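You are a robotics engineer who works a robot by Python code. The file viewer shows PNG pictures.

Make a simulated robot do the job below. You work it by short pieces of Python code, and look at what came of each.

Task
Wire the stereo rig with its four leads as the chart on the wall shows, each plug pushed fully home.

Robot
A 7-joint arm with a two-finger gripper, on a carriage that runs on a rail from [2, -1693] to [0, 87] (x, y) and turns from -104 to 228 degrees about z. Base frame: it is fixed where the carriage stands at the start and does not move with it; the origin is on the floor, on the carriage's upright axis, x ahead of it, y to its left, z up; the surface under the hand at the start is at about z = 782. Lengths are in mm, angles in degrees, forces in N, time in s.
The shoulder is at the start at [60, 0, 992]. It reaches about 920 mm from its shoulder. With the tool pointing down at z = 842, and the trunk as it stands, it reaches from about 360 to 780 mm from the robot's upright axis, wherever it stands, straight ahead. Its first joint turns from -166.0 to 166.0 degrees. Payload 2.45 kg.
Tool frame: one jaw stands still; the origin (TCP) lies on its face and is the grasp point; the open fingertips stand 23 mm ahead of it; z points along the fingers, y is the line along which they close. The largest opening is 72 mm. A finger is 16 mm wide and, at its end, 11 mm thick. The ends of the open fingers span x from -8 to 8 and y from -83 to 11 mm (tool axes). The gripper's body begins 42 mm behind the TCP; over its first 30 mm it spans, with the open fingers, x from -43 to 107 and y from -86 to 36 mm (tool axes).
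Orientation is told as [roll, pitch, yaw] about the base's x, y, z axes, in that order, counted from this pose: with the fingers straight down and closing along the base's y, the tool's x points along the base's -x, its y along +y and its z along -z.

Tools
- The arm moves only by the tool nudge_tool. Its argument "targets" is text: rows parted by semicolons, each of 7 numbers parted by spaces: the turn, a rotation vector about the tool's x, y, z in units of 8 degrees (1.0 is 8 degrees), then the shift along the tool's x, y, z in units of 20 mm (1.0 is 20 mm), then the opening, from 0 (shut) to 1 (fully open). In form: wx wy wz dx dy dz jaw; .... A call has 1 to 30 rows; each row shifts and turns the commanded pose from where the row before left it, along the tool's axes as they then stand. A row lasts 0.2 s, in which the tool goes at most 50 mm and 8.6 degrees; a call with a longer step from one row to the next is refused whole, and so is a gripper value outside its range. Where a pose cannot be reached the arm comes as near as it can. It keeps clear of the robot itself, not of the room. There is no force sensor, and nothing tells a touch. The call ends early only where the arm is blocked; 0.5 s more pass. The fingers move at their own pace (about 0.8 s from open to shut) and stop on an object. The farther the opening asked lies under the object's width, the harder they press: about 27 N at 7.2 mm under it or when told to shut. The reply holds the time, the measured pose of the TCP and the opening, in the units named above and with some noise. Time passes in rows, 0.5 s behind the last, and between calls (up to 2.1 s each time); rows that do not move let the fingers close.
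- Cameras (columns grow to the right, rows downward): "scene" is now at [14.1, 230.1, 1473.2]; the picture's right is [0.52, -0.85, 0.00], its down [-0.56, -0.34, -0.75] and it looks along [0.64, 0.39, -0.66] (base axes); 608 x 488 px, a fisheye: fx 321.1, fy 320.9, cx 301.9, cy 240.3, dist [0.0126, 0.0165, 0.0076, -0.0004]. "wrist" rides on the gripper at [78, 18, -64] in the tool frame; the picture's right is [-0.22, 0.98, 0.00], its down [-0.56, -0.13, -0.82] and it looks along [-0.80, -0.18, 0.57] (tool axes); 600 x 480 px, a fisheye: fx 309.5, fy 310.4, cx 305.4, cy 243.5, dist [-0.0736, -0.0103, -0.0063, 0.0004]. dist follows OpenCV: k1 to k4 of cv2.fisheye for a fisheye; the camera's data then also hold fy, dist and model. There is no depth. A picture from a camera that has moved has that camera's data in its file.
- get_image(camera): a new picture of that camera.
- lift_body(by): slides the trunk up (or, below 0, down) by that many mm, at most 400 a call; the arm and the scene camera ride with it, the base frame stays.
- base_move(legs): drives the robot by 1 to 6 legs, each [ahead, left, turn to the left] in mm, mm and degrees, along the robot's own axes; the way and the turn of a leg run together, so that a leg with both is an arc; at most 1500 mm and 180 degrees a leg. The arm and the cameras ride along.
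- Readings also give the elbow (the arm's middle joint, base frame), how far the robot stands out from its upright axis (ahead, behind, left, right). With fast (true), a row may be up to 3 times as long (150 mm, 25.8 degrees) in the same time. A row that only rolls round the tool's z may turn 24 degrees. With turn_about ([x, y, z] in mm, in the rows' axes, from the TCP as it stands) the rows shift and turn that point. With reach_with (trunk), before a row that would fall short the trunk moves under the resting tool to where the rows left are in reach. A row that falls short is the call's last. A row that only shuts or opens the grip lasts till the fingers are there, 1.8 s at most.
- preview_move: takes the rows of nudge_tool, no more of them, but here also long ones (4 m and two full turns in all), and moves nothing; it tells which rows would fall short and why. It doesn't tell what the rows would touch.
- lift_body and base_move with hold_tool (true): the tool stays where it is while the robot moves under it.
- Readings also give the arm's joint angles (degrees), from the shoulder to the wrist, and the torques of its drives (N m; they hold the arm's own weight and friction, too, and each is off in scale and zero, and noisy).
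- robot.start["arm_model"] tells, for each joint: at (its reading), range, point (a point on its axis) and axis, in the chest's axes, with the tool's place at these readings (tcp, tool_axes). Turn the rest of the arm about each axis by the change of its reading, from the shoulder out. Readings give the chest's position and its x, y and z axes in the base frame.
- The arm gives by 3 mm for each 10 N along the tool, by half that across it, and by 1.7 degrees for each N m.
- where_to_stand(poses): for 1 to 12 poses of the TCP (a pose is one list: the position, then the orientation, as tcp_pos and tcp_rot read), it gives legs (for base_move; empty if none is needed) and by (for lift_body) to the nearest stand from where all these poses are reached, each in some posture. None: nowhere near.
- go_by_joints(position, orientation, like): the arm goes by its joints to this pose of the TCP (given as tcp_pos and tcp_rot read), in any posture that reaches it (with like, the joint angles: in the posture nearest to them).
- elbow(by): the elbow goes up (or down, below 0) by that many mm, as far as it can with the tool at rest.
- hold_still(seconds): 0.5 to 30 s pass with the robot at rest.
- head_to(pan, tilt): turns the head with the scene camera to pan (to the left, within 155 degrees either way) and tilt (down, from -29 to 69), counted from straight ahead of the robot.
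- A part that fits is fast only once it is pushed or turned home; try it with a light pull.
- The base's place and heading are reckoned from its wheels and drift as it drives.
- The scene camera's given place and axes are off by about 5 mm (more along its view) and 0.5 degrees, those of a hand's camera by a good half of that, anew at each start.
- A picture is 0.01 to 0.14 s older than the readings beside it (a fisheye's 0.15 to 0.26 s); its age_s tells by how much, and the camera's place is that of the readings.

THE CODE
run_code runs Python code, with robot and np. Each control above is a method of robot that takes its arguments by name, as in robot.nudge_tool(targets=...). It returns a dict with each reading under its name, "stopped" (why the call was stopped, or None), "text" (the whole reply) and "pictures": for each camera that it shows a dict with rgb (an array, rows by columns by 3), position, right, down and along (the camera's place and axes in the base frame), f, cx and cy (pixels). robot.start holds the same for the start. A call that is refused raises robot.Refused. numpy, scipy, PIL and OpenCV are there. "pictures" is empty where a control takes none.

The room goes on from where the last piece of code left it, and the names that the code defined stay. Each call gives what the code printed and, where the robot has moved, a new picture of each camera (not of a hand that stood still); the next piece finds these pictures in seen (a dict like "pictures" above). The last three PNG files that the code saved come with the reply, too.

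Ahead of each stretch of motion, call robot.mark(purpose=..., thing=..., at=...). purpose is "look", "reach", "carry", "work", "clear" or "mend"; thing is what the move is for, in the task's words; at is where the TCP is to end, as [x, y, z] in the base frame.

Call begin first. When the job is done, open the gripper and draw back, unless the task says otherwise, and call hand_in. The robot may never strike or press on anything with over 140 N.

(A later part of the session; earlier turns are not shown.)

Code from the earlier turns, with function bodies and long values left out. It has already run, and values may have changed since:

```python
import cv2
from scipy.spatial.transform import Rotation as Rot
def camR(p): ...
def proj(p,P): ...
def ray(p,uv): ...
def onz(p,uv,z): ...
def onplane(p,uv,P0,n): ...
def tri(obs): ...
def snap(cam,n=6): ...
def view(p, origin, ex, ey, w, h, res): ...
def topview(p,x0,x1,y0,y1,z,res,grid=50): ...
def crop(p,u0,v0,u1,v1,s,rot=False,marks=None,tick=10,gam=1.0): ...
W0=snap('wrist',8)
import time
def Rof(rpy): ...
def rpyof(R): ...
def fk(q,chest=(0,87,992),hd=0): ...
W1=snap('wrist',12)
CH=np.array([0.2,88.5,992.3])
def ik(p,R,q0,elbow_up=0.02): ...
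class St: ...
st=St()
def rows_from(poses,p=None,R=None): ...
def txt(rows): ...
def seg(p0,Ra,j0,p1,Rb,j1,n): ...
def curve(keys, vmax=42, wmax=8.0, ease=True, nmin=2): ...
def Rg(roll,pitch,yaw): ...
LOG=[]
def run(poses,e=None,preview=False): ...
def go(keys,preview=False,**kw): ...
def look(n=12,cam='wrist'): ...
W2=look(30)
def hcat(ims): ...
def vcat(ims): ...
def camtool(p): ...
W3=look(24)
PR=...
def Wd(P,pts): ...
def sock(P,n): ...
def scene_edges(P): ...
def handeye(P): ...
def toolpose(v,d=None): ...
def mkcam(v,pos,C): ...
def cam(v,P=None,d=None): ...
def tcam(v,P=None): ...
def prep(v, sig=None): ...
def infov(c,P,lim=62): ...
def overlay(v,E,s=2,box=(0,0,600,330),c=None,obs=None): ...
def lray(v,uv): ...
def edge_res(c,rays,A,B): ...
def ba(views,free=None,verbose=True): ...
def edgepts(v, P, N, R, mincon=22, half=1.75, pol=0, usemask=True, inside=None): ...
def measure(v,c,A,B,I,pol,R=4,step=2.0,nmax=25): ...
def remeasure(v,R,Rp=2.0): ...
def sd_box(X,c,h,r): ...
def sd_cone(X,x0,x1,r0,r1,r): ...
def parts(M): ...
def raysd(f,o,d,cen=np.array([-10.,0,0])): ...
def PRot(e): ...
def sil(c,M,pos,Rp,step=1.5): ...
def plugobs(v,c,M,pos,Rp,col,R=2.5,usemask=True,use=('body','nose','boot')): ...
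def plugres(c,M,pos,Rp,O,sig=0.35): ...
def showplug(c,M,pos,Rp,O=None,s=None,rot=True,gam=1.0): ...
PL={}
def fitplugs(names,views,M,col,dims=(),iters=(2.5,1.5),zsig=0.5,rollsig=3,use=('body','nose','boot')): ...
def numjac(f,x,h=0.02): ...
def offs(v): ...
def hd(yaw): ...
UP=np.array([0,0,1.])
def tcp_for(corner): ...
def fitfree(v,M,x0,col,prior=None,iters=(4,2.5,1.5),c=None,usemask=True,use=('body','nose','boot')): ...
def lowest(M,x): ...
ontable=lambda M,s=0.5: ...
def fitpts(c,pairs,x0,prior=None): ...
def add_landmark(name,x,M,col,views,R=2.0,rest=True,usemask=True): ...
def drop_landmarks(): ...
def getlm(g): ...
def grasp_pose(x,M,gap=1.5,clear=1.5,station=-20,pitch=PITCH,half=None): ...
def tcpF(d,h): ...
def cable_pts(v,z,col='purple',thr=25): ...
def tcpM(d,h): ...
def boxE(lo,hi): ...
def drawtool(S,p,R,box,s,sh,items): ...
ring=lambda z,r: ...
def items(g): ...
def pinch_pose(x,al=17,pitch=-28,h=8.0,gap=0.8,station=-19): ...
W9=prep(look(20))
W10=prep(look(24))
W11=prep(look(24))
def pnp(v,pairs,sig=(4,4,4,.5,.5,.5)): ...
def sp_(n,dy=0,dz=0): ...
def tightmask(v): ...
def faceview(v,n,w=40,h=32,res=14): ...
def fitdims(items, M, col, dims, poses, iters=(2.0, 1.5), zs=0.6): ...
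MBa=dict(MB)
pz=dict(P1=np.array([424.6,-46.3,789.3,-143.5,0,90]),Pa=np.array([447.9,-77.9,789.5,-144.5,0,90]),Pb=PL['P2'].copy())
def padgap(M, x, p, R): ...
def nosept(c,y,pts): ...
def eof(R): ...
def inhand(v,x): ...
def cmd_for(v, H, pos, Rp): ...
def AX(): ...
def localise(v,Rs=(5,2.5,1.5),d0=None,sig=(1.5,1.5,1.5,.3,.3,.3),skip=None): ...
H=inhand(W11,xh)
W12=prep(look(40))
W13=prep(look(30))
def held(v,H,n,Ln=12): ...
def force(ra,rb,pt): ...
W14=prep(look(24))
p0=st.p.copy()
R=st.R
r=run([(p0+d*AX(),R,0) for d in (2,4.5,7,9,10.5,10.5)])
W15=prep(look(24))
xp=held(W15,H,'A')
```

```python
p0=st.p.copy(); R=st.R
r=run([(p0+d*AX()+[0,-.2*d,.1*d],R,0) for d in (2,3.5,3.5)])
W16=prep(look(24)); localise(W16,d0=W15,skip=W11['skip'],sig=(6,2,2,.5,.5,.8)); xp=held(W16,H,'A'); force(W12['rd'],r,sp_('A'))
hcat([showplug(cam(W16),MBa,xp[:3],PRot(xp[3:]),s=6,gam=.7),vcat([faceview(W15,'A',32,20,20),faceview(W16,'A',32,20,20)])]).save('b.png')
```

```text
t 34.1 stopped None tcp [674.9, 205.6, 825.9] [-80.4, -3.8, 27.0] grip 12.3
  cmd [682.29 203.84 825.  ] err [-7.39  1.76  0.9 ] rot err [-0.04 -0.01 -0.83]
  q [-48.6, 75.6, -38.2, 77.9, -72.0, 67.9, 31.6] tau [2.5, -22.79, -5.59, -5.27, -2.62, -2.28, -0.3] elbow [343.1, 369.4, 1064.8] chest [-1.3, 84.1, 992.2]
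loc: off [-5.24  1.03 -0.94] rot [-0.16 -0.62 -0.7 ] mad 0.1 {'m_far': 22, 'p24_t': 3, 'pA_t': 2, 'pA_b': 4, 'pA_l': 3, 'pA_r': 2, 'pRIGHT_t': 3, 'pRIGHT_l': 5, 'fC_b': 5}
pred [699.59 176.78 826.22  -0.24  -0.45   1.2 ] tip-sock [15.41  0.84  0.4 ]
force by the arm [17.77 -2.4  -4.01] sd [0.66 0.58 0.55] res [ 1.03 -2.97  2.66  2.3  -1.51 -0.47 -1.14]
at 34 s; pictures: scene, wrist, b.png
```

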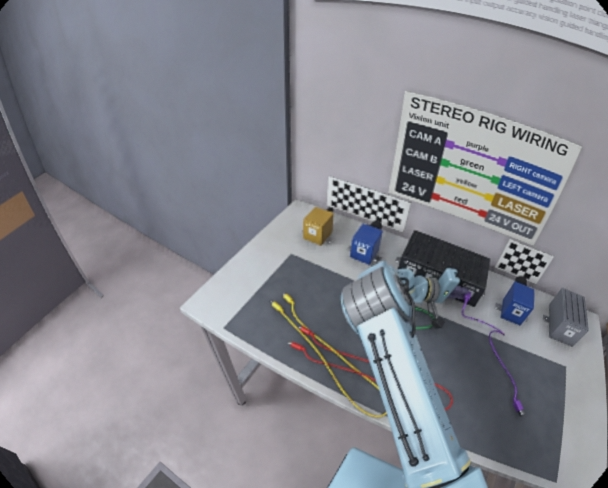

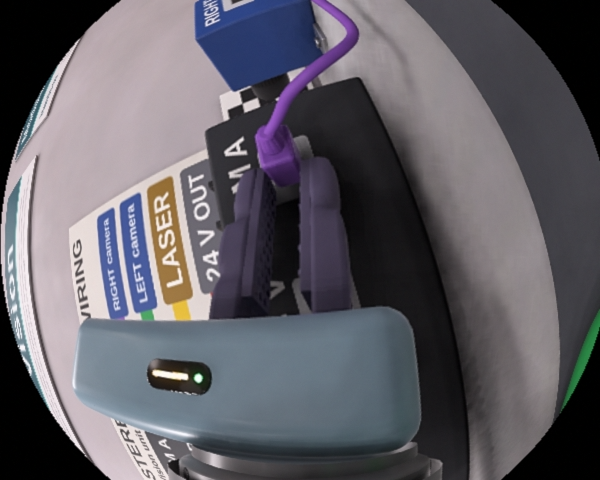

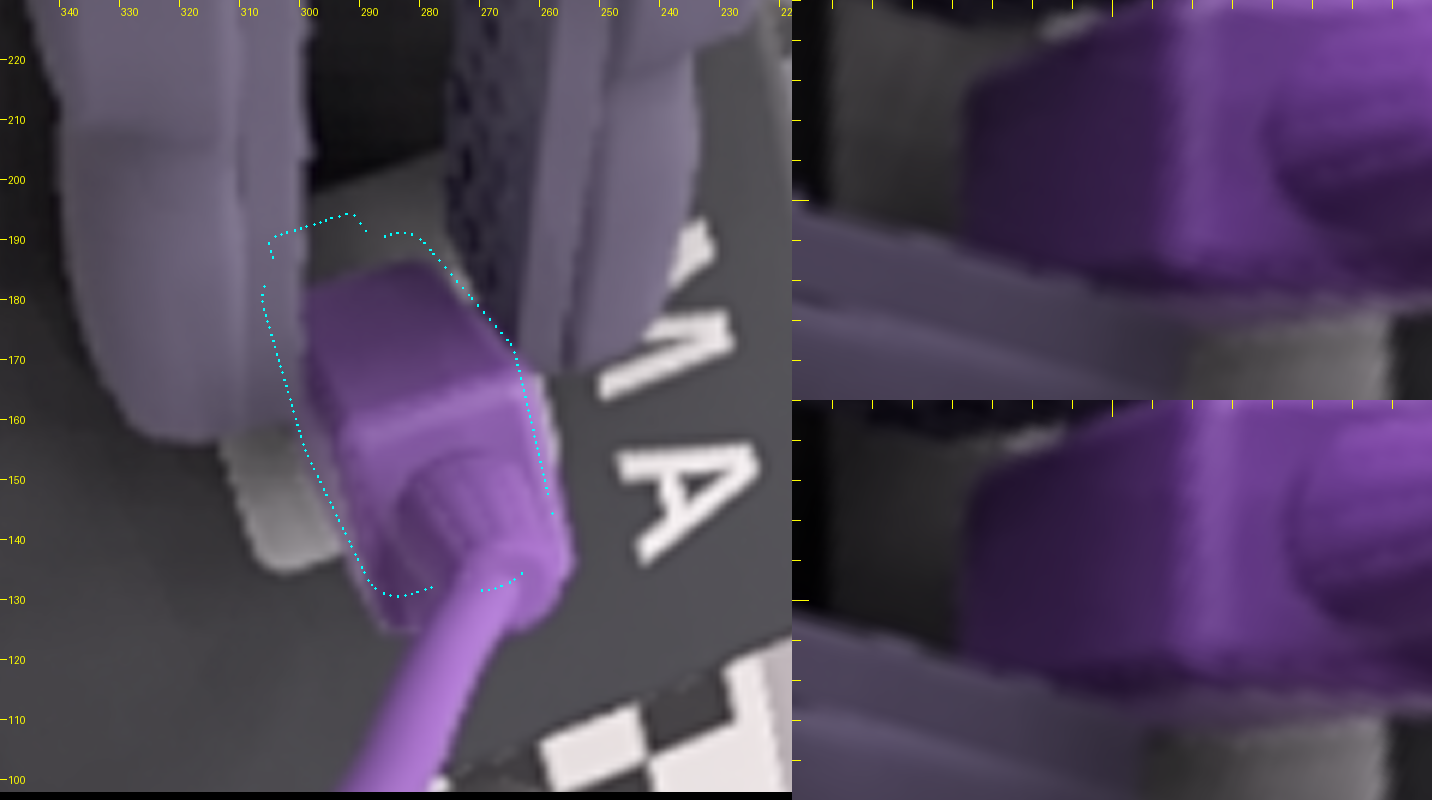

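```python
def seated(v,n,M,col,roll=0,x0=-1.0,show=True,lat=0.3):
    c=cam(v); s0=sp_(n); xx=np.r_[s0+x0*AX(),PR['psi'],0,roll]
    x,O=fitfree(v,M,xx,col,lambda y:np.r_[(y[1:3]-s0[1:3])/lat,(y[3:5]-[PR['psi'],0])/1.0,(y[5]-roll)/2],iters=(3,2,1.5),use=('body','boot'))
    print('  shoulder - plate',x[:3]-s0); return x,showplug(c,M,x[:3],PRot(x[3:]),O,gam=.7)
x15,_=seated(W15,'A',MBa,'purple'); x16,_=seated(W16,'A',MBa,'purple')
robot.mark(purpose="work",thing="light pull on the purple plug in CAM A",at=[float(a) for a in st.p-9*AX()])
p0=st.p.copy(); R=st.R
r=run([(p0-d*AX()+[0,.05*d,0],R,0) for d in (3,6,8,9.5,9.5)])
W17=prep(look(24)); localise(W17,d0=W12,Rs=(7,3,1.5),skip=W11['skip'],sig=(5,2,2,.5,.5,.8)); force(W12['rd'],r,sp_('A'))
x17,im=seated(W17,'A',MBa,'purple'); print('tool moved',toolpose(W17)[0]-toolpose(W16)[0])
hcat([im,vcat([faceview(W16,'A',32,20,20),faceview(W17,'A',32,20,20)])]).save('b.png')
```

```text
fit [696.15 175.95 825.82  -0.42   0.36   1.4 ] sd [0.83 0.29 0.18 0.83 0.54 1.38] cost 13.3 49
  shoulder - plate [-0.03  0.06 -0.09]
fit [695.25 176.14 825.88  -0.5    0.07   4.52] sd [0.66 0.26 0.14 0.61 0.46 1.03] cost 19.3 69
  shoulder - plate [-0.93  0.25 -0.03]
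t 35.2 stopped None tcp [673.7, 206.4, 825.6] [-80.6, -3.8, 28.5] grip 12.3
  cmd [672.79 204.27 825.  ] err [0.91 2.13 0.6 ] rot err [-0.22 -0.1   0.66]
  q [-49.3, 75.2, -38.6, 79.8, -73.0, 65.9, 33.8] tau [-0.99, -20.73, -3.7, -0.35, 0.72, 1.45, -0.17] elbow [340.0, 370.1, 1066.4] chest [1.4, 84.3, 992.3]
loc: off [ 3.3  -0.09 -0.76] rot [-0.21 -0.54  0.72] mad 0.07 {'m_far': 23, 'p24_t': 2, 'p24_b': 2, 'pA_t': 2, 'pA_b': 4, 'pA_l': 3, 'pA_r': 2, 'pRIGHT_t': 2, 'pRIGHT_l': 2, 'fC_b': 6}
force by the arm [-7.82 -0.88 -1.41] sd [0.67 0.58 0.54] res [ 0.62 -1.52 -0.62 -1.44  2.43 -0.39 -1.28]
fit [693.83 176.12 825.89  -0.06  -0.42   4.29] sd [0.67 0.28 0.15 0.65 0.45 1.06] cost 17.4 66
  shoulder - plate [-2.34  0.23 -0.01]
tool moved [-0.96 -0.69  0.17]
at 35 s; pictures: scene, wrist, b.png
```

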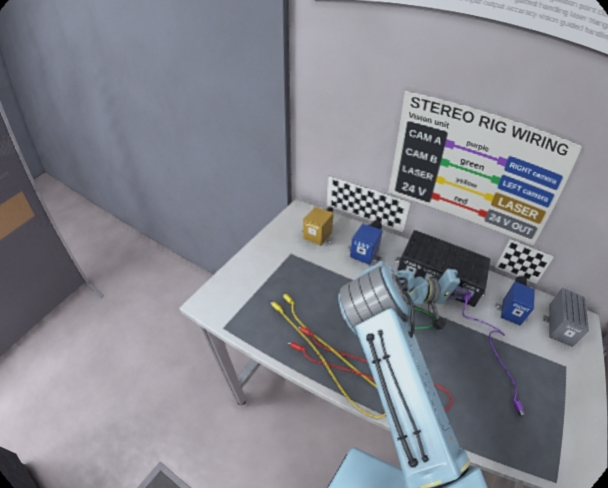

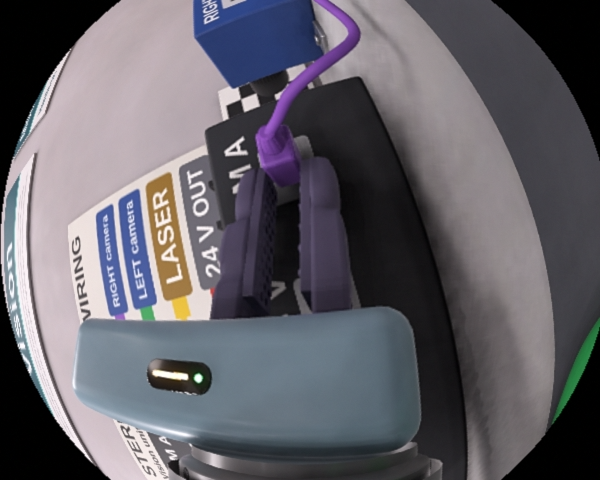

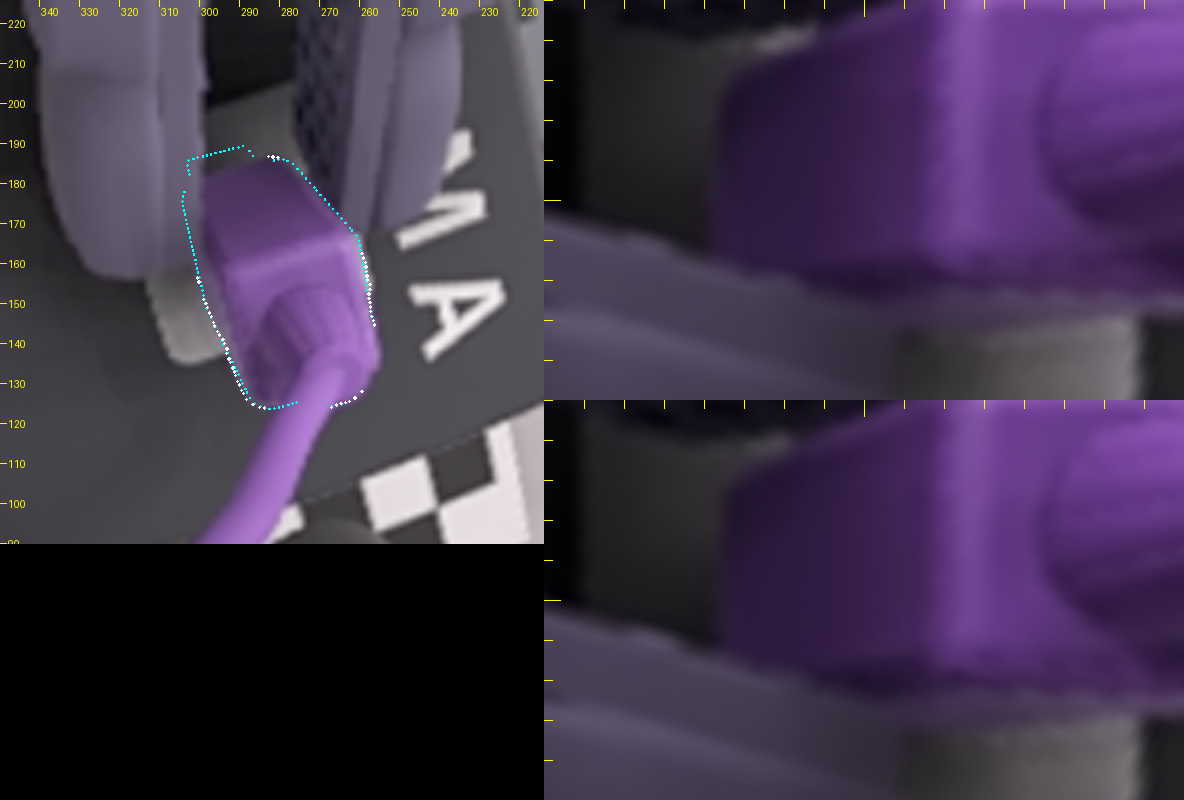

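```python
p0=st.p.copy(); R=st.R
r=run([(p0-d*AX(),R,0) for d in (1.6,1.6)])
W18=prep(look(24)); localise(W18,d0=W17,Rs=(4,2,1.5),skip=W11['skip'],sig=(5,2,2,.5,.5,.8)); force(W12['rd'],r,sp_('A'))
x18,im=seated(W18,'A',MBa,'purple'); print('tool moved',toolpose(W18)[0]-toolpose(W17)[0])
vcat([faceview(v,'A',60,20,16) for v in (W16,W17,W18)]).save('b.png')
```

```text
t 35.7 stopped None tcp [675.2, 205.0, 826.2] [-80.7, -3.7, 28.6] grip 12.3
  cmd [671.19 204.26 825.  ] err [4.01 0.74 1.2 ] rot err [-0.35 -0.06  0.75]
  q [-49.4, 75.1, -38.6, 80.1, -73.1, 65.7, 34.2] tau [-1.31, -20.94, -3.52, -0.13, 1.09, 1.93, -0.19] elbow [337.5, 372.9, 1067.6] chest [1.6, 84.3, 992.3]
loc: off [ 4.5  -0.23 -0.82] rot [-0.25 -0.6   0.89] mad 0.08 {'m_far': 23, 'p24_t': 2, 'p24_b': 2, 'pA_t': 2, 'pA_b': 4, 'pA_l': 4, 'pA_r': 2, 'pRIGHT_t': 2, 'pRIGHT_l': 2, 'fC_b': 6}
force by the arm [-10.86  -0.41  -0.55] sd [0.67 0.57 0.54] res [ 1.12 -1.65 -0.73 -2.6   3.35 -0.12 -1.98]
fit [693.42 176.07 825.85   0.1   -0.52   4.58] sd [0.65 0.28 0.14 0.63 0.44 1.01] cost 15.7 66
  shoulder - plate [-2.76  0.18 -0.06]
tool moved [-0.4  -0.15 -0.06]
at 36 s; pictures: scene, wrist, b.png
```

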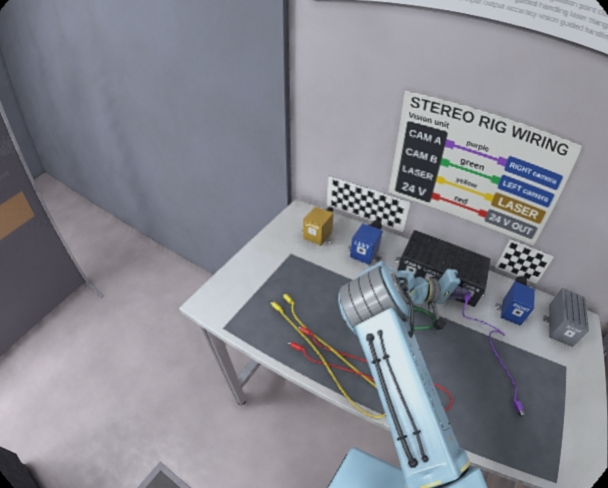

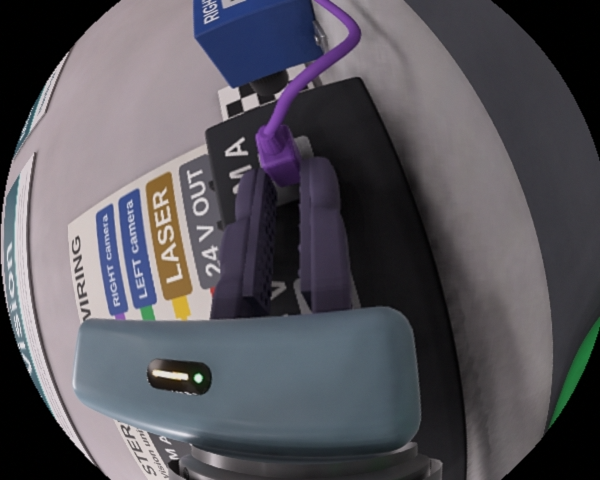

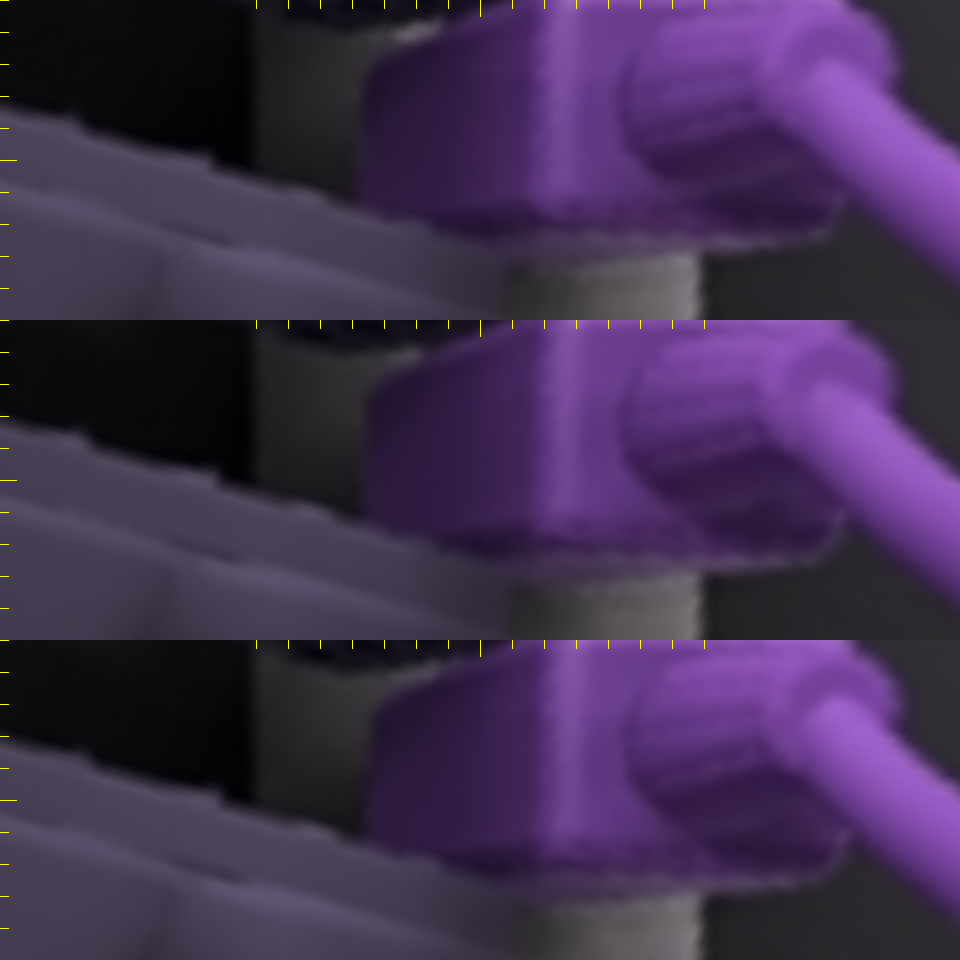

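```python
p0=st.p.copy(); R=st.R; zt=R[:,2]; yt=R[:,1]
robot.mark(purpose="clear",thing="purple plug in CAM A",at=[float(a) for a in p0+4.8*AX()-30*zt])
pn=p0+4.8*AX()
ps=[(p0+4*AX(),R,0),(p0+7*AX(),R,0),(pn+1*AX(),R,0),(pn,R,.26),(pn+1.0*yt-1.5*zt,R,.26),(pn+1.2*yt-12*zt,R,.26),(pn-30*zt+4*UP,R,.26)]
r=run(ps,e=st.e)
W19=prep(look(12)); S19=look(12,'scene')
crop(S19,430,280,550,430,6).save('a.png')
g,e=pinch_pose(pz['P1']); print(g,e)
```

```text
t 37.6 stopped None tcp [663.0, 231.4, 834.6] [-80.5, -3.9, 27.6] grip 19.3
  cmd [661.89 230.29 834.01] err [1.11 1.11 0.59] rot err [-0.08 -0.14 -0.23]
  q [-51.6, 74.2, -38.0, 79.3, -71.5, 69.6, 30.7] tau [-0.77, -22.13, -4.68, -2.9, -0.75, 0.51, -0.26] elbow [322.7, 382.4, 1074.6] chest [1.3, 84.2, 992.3]
[444.05 -33.39 817.03] [17, -28, -144.32963734550933]
at 38 s; pictures: scene, wrist, a.png
```

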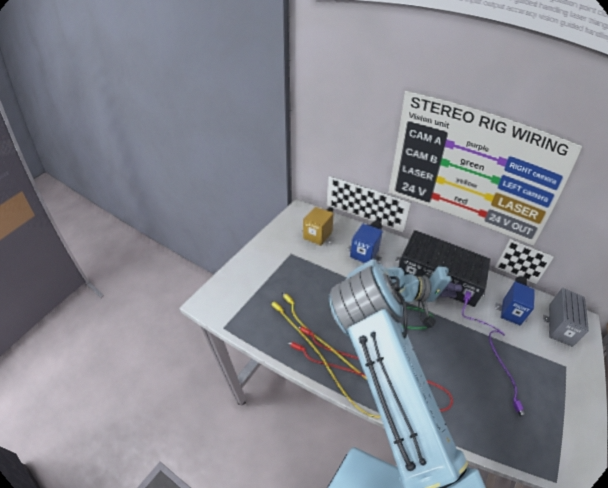

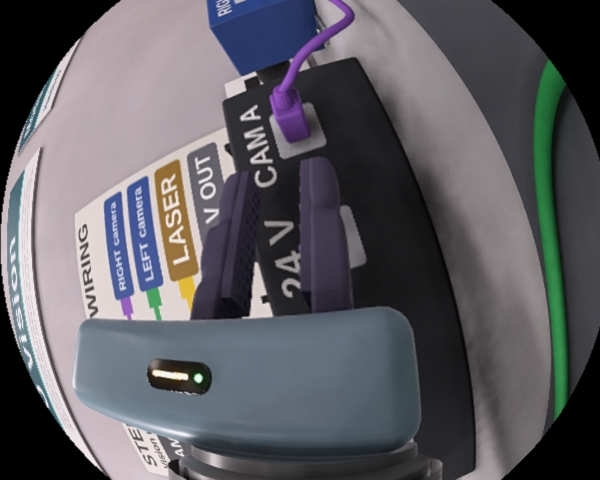

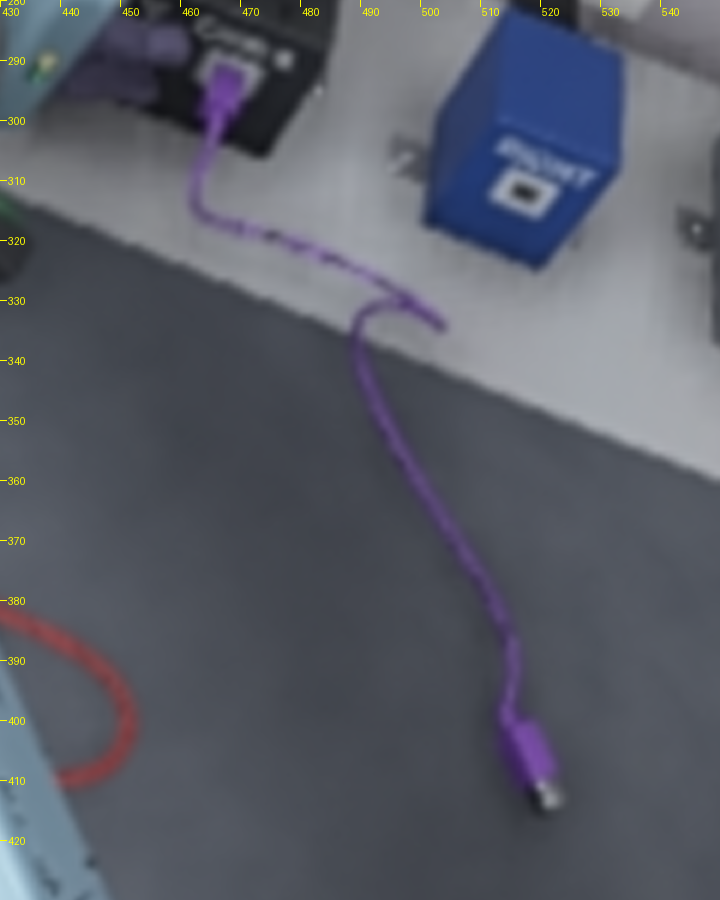

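```python
W19['rgb']=snap('wrist',30)['rgb']
localise(W19,d0=W12,Rs=(6,3,1.5),skip=W11['skip'])
x19,im=seated(W19,'A',MBa,'purple')
hcat([im,faceview(W19,'A',44,32,16)]).save('a.png')
robot.mark(purpose="reach",thing="second plug of the purple lead",at=[float(a) for a in g])
off=np.array([-.3,.4,.5])
keys=[(st.p+[-28,5,50],[-66,-24,-3],.26),([545,105,905],[-22,-28,-70],.26),(g-off+[8,8,52],np.array(e)+[-4,0,6],.26),(g-off+17*UP,e,.26)]
ps,Q=curve([(st.p,st.e,.26)]+keys); print(len(ps),run(ps,preview=True))
r=run(ps+[ps[-1]],e=e)
W20=prep(look(24)); localise(W20,sig=(.5,.5,.5,.15,.15,.15),Rs=(4,1.5))
tabl=lambda h,roll: (lambda y:[(y[2]-PR['zm']-h)/.4,y[4]/1.,(y[5]-roll)/1.5])
x,O=fitfree(W20,MBa,pz['P1'],'purple',tabl(8.4,90))
showplug(cam(W20),MBa,x[:3],PRot(x[3:]),O,s=7).save('b.png')
```

```text
loc: off [-0.14  0.67 -1.57] rot [ 0.06 -0.32 -0.06] mad 0.22 {'m_far': 23, 'p24_b': 10, 'p24_l': 3, 'pA_t': 10, 'pA_b': 10, 'pA_l': 10, 'pA_r': 2, 'fC_b': 9}
fit [694.51 176.24 826.14   0.59  -0.52   0.53] sd [0.52 0.25 0.12 0.64 0.33 0.66] cost 25.1 125
  shoulder - plate [-1.66  0.35  0.23]
24 every row is in reach
t 42.9 stopped None tcp [442.8, -32.4, 834.0] [19.3, -26.7, -153.1] grip 19.3
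  cmd [444.35 -33.79 833.53] err [-1.55  1.39  0.47] rot err [-0.17 -0.06  0.16]
  q [-33.1, 52.1, -50.4, 122.3, 4.2, 35.5, 120.1] tau [-1.02, -16.17, -3.82, -1.44, -0.47, 0.04, -0.35] elbow [359.7, 242.1, 1221.2] chest [1.2, 84.3, 991.8]
loc: off [-0.66  0.67 -0.14] rot [-0.33 -0.17  0.06] mad 0.06 {'m_near': 19, 'm_r': 29}
fit [ 426.89  -43.9   790.21 -141.22    0.55   91.06] sd [0.44 0.29 0.27 0.26 0.39 0.57] cost 14.4 132
at 43 s; pictures: scene, wrist, a.png, b.png
```

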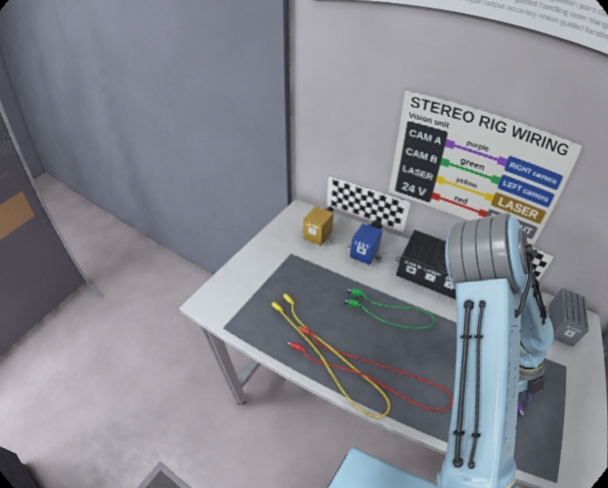

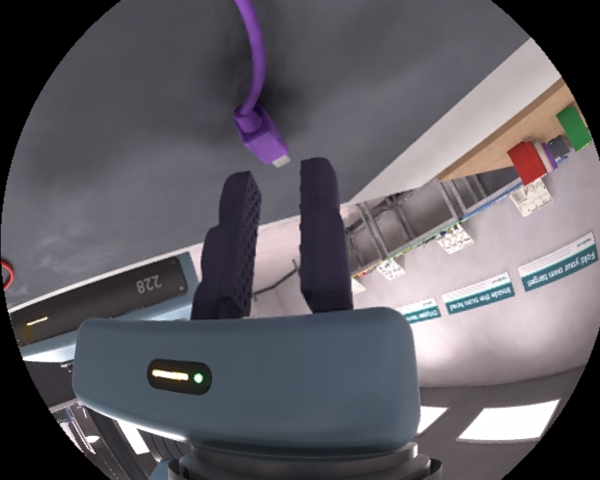

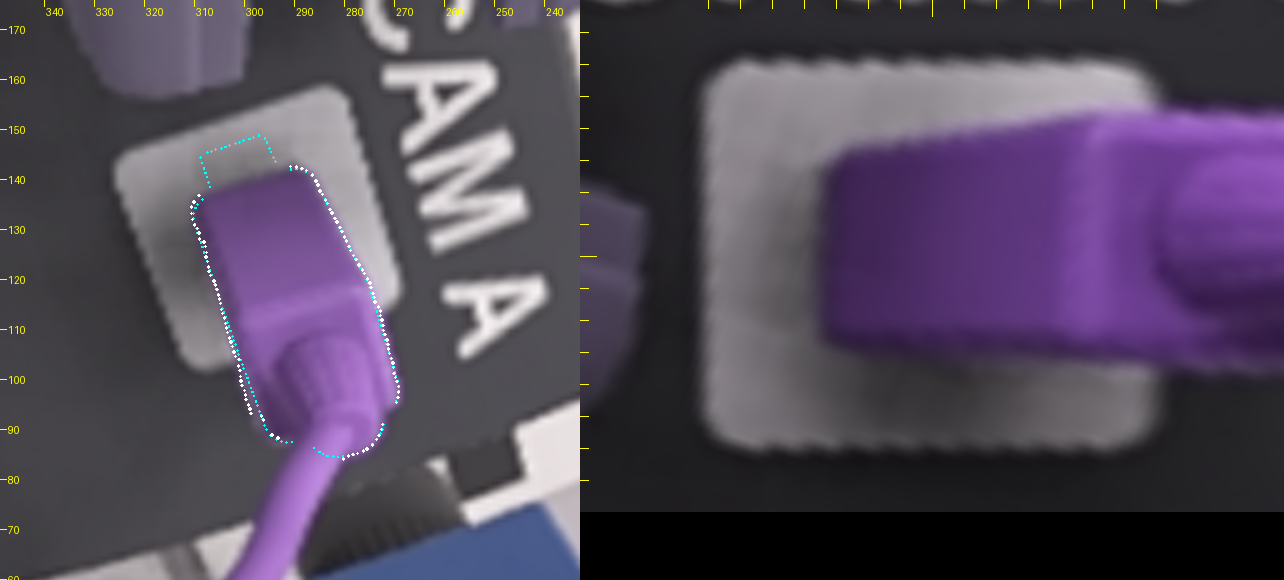

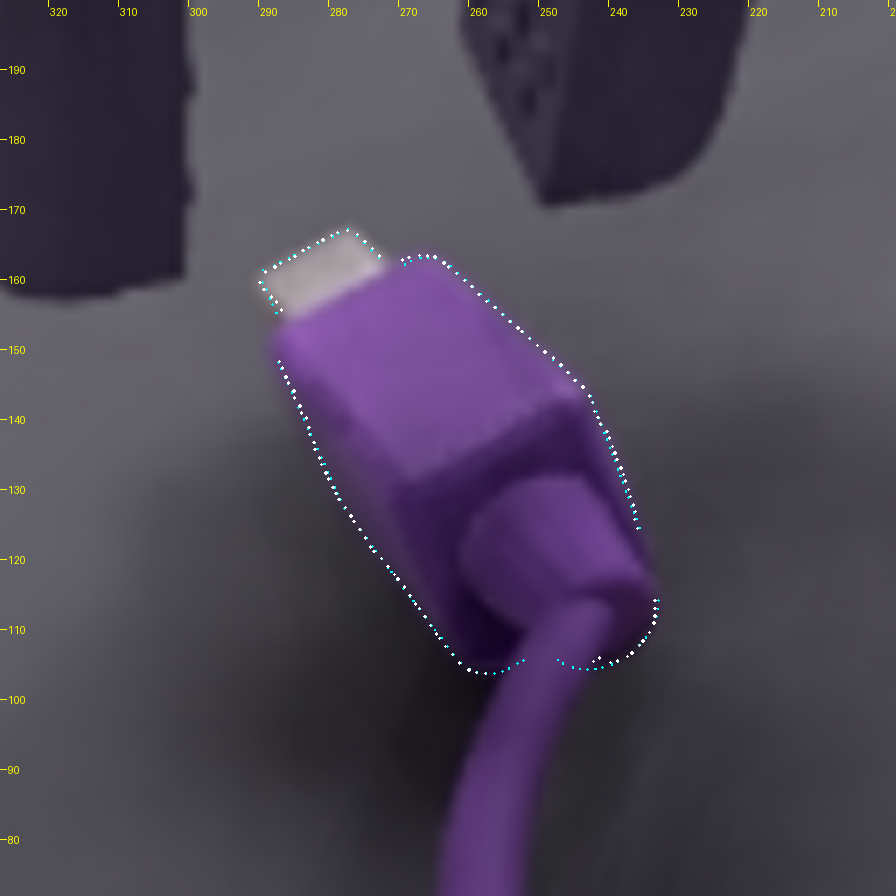

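```python
PL['P1']=x.copy(); g,e=pinch_pose(x,h=8.2,gap=0.6,station=-19.3); off=offs(W20); print(g,e)
R=Rg(*e); yt=R[:,1]
poses=[(g-off+11*UP,R,.26),(g-off+4.5*UP,R,.26),(g-off,R,.26),(g-off,R,.26),(g-off-0.3*yt,R,.2),(g-off-0.5*yt,R,.1),(g-off-0.5*yt,R,0),(g-off-0.5*yt,R,0)]
r=run(poses,e=e)
W21=prep(look(24)); localise(W21,d0=W20,sig=(.5,.5,.5,.15,.15,.15),Rs=(3,1.5))
hcat([crop(W10,250,120,310,205,8,rot=True,gam=.7,tick=5),crop(W21,250,120,310,205,8,rot=True,gam=.7,tick=5)]).save('a.png')
p_,R_=toolpose(W21); pin_t=R_.T@(PL['P1'][:3]-p_); print(pin_t)
Rin=Rg(-76,-28,0); gin=sp_('RIGHT')-Rin@pin_t; print(gin)
keys=[(st.p+[4,4,35],np.array(e)+[-3,0,3],0),([520,-25,895],[-22,-28,-72],0),(gin+[-80,-3,40],[-64,-28,-10],0),(gin+[-45,0,18],[-76,-28,0],0)]
ps,Q=curve([(st.p,st.e,0)]+keys); print(len(ps),run(ps,preview=True))
q=np.array(r['joint angles'])
for (p,R,j) in ps[::3]+[(gin,Rin,0)]:
    q,er=ik(p,R,q); print(p,q.round(0),round(er,2),fk(q,CH)[2][3].round(0))
```

```text
[445.19 -29.9  817.17] [17, -28, -141.22078826928606]
t 45.0 stopped None tcp [443.9, -28.7, 819.6] [19.2, -26.7, -150.2] grip 12.9
  cmd [445.55 -30.2  817.16] err [-1.65  1.5   2.44] rot err [-0.09 -0.02 -0.1 ]
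  q [-32.8, 53.5, -48.6, 122.7, 5.5, 31.8, 119.9] tau [-0.86, -15.57, -4.1, -1.78, -0.27, -0.14, -0.24] elbow [357.8, 244.9, 1213.4] chest [0.5, 84.7, 992.0]
loc: off [-0.5   0.83  0.83] rot [-0.27 -0.07 -0.02] mad 0.06 {'m_near': 19, 'm_r': 29}
[-8.02 -8.28 34.35]
[673.64  45.53 824.29]
23 every row is in reach
[447.59 -27.53 839.65] [-33.  51. -50. 122.   3.  35. 117.] 0.0 [ 352.  241. 1231.]
[469.3  -25.6  877.35] [-29.  43. -45. 118.  -8.  43.  98.] 0.0 [ 334.  204. 1270.]
[491.05 -25.45 889.96] [-25.  41. -40. 113. -17.  47.  80.] 0.0 [ 333.  186. 1278.]
[513.03 -25.19 894.73] [-24.  42. -36. 109. -26.  50.  64.] 0.0 [ 339.  184. 1272.]
[534.29 -17.33 893.29] [-26.  45. -36. 107. -36.  51.  53.] 0.0 [ 347.  203. 1258.]
[553.59   9.09 885.49] [-34.  49. -38. 108. -47.  47.  48.] 0.0 [ 345.  246. 1235.]
[577.76  35.78 872.36] [-43.  57. -44. 109. -59.  40.  51.] 0.0 [ 339.  306. 1191.]
[619.88  45.17 848.01] [-50.  72. -54. 106. -74.  32.  63.] 0.01 [ 339.  365. 1093.]
[673.64  45.53 824.29] [-44.  77. -51.  94. -72.  37.  56.] 0.0 [ 369.  344. 1058.]
at 45 s; pictures: scene, wrist, a.png
```

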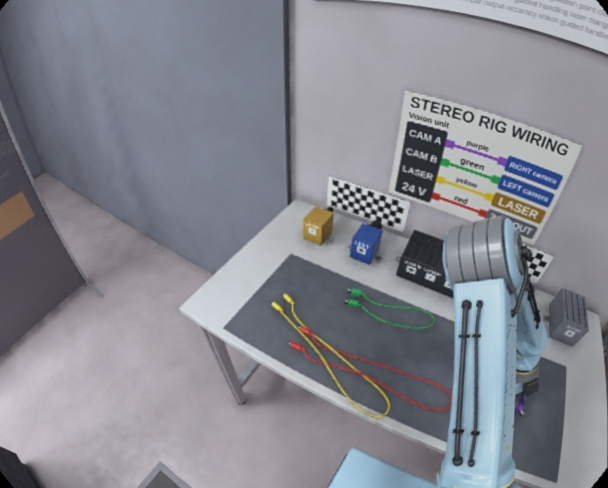

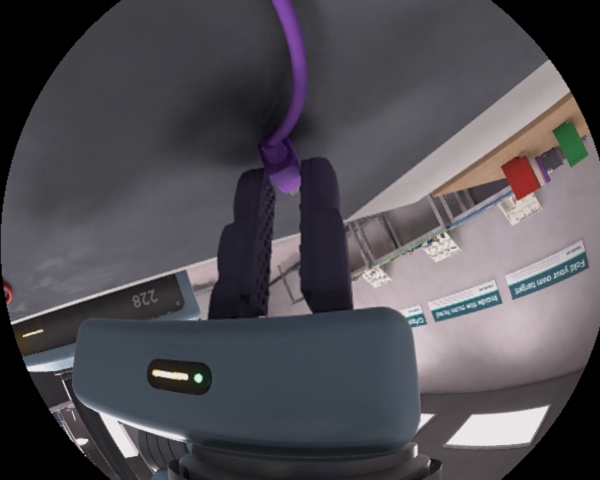

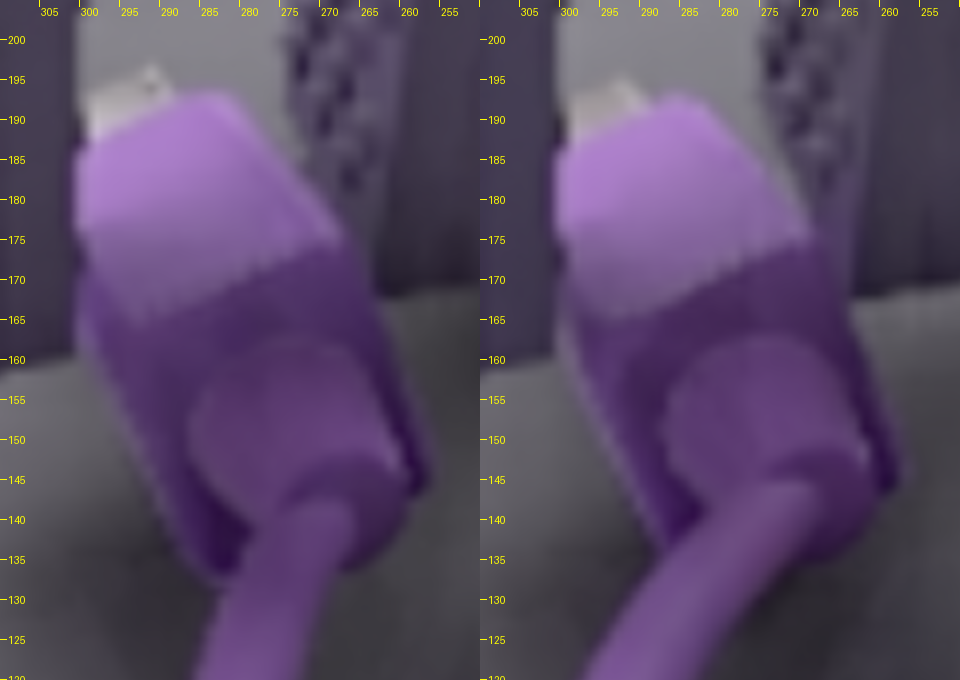

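```python
robot.mark(purpose="carry",thing="purple lead's second plug to the RIGHT camera",at=[float(a) for a in gin])
r=run(ps+[ps[-1]],e=Q[-1,3:6])
W22=prep(look(36)); S22=look(16,'scene')
localise(W22,d0=W12,Rs=(7,3,1.5),skip=('pLAS','pLEFT','fLAS','fLEFT'))
overlay(W22,scene_edges(PR),box=(100,0,600,480),s=2.2,obs=W22['obs']).save('a.png')
crop(S22,420,270,570,420,6).save('c.png')
hcat([crop(W11,250,120,310,205,10,rot=True,gam=.7,tick=5),crop(W22,250,120,310,205,10,rot=True,gam=.7,tick=5)]).save('b.png')
```

```text
t 50.1 stopped None tcp [627.3, 47.2, 841.7] [-77.6, -6.3, 27.2] grip 12.5
  cmd [628.64  45.53 842.29] err [-1.34  1.67 -0.59] rot err [-0.11  0.19 -0.09]
  q [-48.9, 73.8, -52.5, 105.0, -79.4, 34.8, 65.6] tau [-1.01, -19.43, -6.06, -0.91, -0.33, 0.77, -0.2] elbow [343.5, 362.8, 1080.2] chest [-0.9, 84.8, 993.0]
loc: off [ 1.2   3.13 -0.96] rot [-0.3   0.1  -0.39] mad 0.2 {'m_far': 18, 'pA_b': 10, 'pA_l': 3, 'pRIGHT_b': 10, 'pRIGHT_l': 4, 'pRIGHT_r': 2, 'pOUT_t': 6, 'pOUT_b': 7, 'pOUT_l': 10, 'pOUT_r': 10, 'fRIGHT_b': 8, 'fOUT_b': 4, 'fC_b': 7}
at 50 s; pictures: scene, wrist, a.png, c.png, b.png
```

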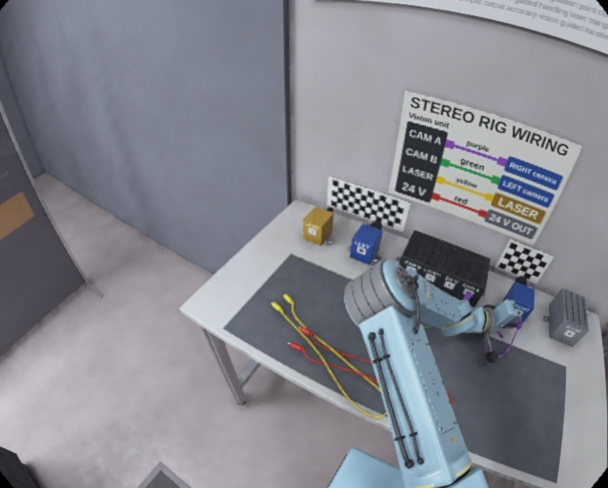

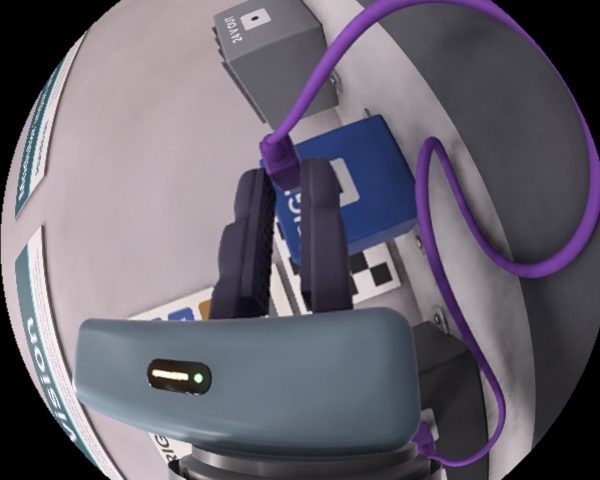

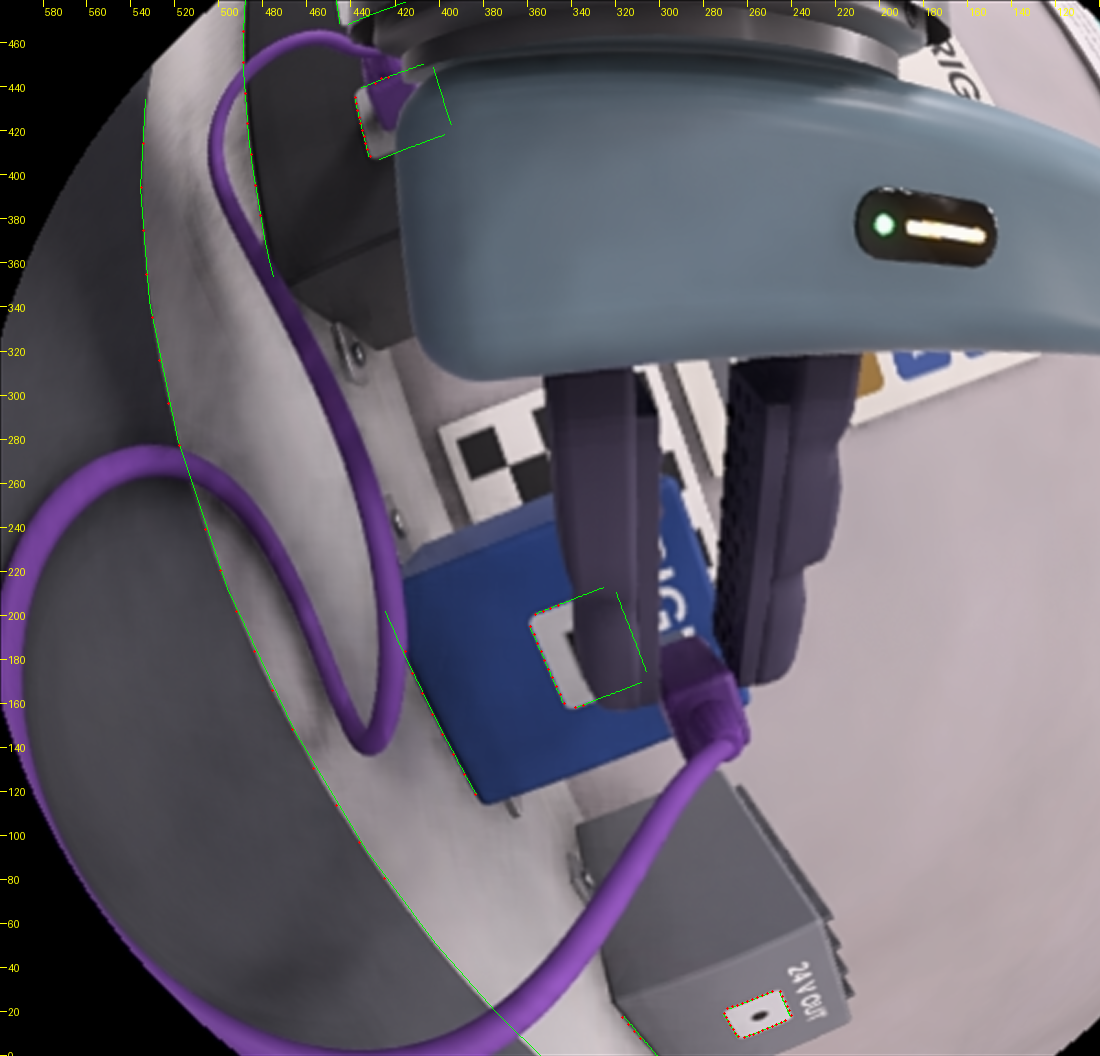

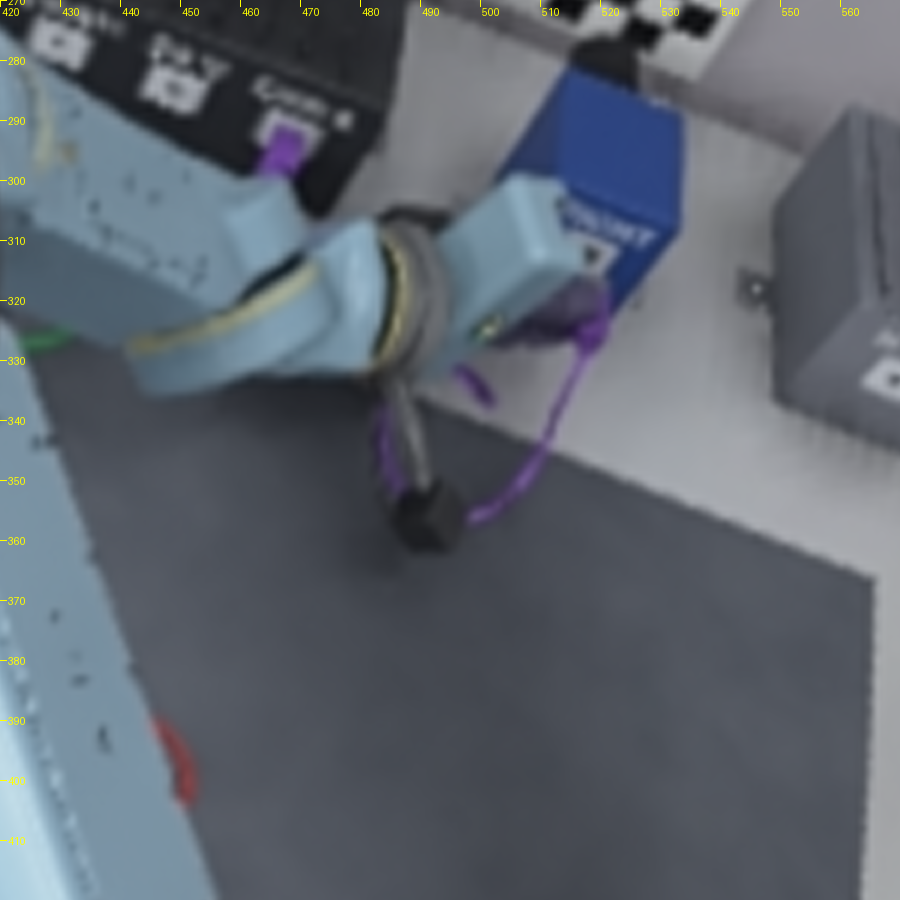

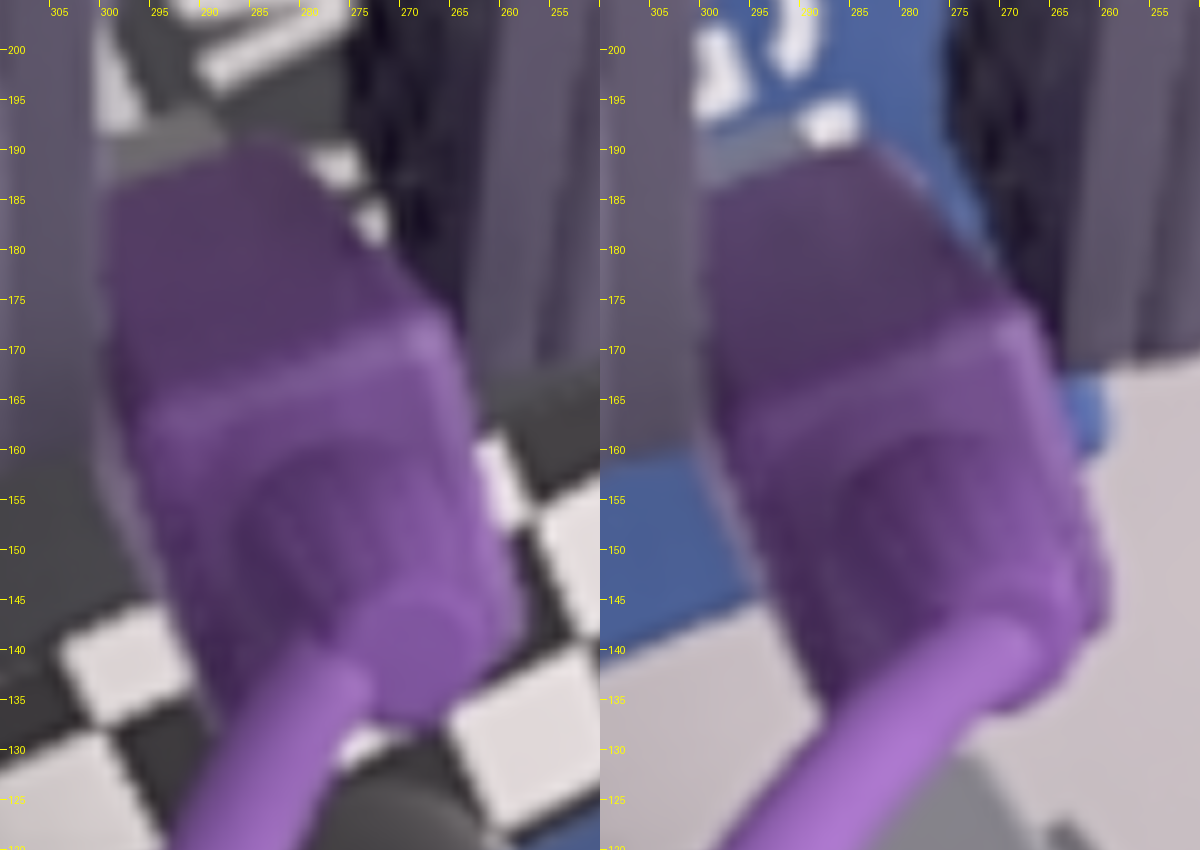

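```python
def resig(v,s): v['sig']=np.array(s,float)
for v in (W11,W12,W19,W22): resig(v,(1.2,1.2,1.2,.25,.25,.25))
VS=[W0,W1,W2,W3,W9,W11,W12,W19,W22]
t=time.time(); ba(VS); print(time.time()-t)
for v in (W20,W21): remeasure(v,1.5); ba([v],free=[],verbose=False)
c=cam(W22); p_,R_=toolpose(W22); xn=p_+R_@pin_t
x0=np.r_[xn,Rot.from_matrix(R_@H[1]).as_euler('ZYX',degrees=True)]; print('from pick',x0,'as first',p_+R_@H[0])
pts=[([11.7,5.8,3.4],[292.3,194.0],.7),([-24.4,7.4,5.6],[268.2,172.8],.8),([-24.4,7.4,-5.6],[295,163.8],.8)]
x,O=fitfree(W22,MBa,x0,'purple',lambda y:np.r_[(y[0]-xn[0]-.5)/.8,nosept(c,y,pts)],iters=(2.5,1.5),use=('body','boot'))
print('pad gap',padgap(MBa,x,p_,R_),'tip',x[:3]+PRot(x[3:])@[12,0,0],sp_('RIGHT'))
showplug(c,MBa,x[:3],PRot(x[3:]),O,s=7,gam=.7).save('a.png')
```

```text
cost 359.3 n 1187 psi=0.11(0.10) zt=779.80(0.50) zm=781.07(0.49) mx0=287.82(0.84) mx1=614.85(0.64) my0=-181.74(1.01) my1=713.81(1.20) xf=695.28(0.64) zs=826.35(0.45) pw=14.15(0.04) ph=12.03(0.04) hx=1.88(0.44) hy=-0.04(0.36) hz=-3.65(0.49) ha=-0.47(0.07) hb=0.11(0.07) hc=-0.39(0.11) yLAS=684.08(1.15) yLEFT=514.53(0.88) yB=354.94(0.67) yL=295.43(0.61) y24=235.29(0.56) yA=175.64(0.54) yRIGHT=16.76(0.64) yOUT=-162.98(0.90) dLAS=0.02(0.22) zLAS=-0.45(0.21) dLEFT=0.31(0.19) zLEFT=-0.47(0.20) dRIGHT=0.07(0.18) zRIGHT=0.08(0.08) dOUT=-0.15(0.21) zOUT=0.28(0.13)
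  d [ 2.54 -2.9   0.23 -0.05  0.06 -0.17] n 208 mad 0.13
  d [  2.64 -15.1    0.13  -0.07   0.14  -0.13] n 232 mad 0.13
  d [ 0.13  0.6  -0.09  0.05  0.18  0.29] n 231 mad 0.11
  d [-0.08 -0.04  0.22 -0.1   0.11  0.01] n 43 mad 0.06
  d [ 0.1  -0.1  -0.16 -0.23  0.03 -0.01] n 45 mad 0.08
  d [-2.04 -1.74  0.32  0.3  -0.28 -0.44] n 103 mad 0.06
  d [-1.11 -1.04  0.13 -0.05 -0.2   0.05] n 58 mad 0.05
  d [-1.22 -0.39 -1.4   0.07 -0.17  0.02] n 78 mad 0.1
  d [ 0.89  0.49 -0.29 -0.22 -0.   -0.05] n 100 mad 0.08
5.990943908691406
from pick [651.88  19.5  843.45   0.06  -0.88   4.79] as first [651.41  19.27 842.31]
fit [653.42  18.58 842.35  -0.48  -0.87   2.64] sd [0.58 0.29 0.2  0.49 0.53 0.85] cost 9.0 45
pad gap 0.17869310196751287 tip [665.42  18.48 842.53] [695.8   16.77 826.43]
at 50 s; pictures: a.png
```

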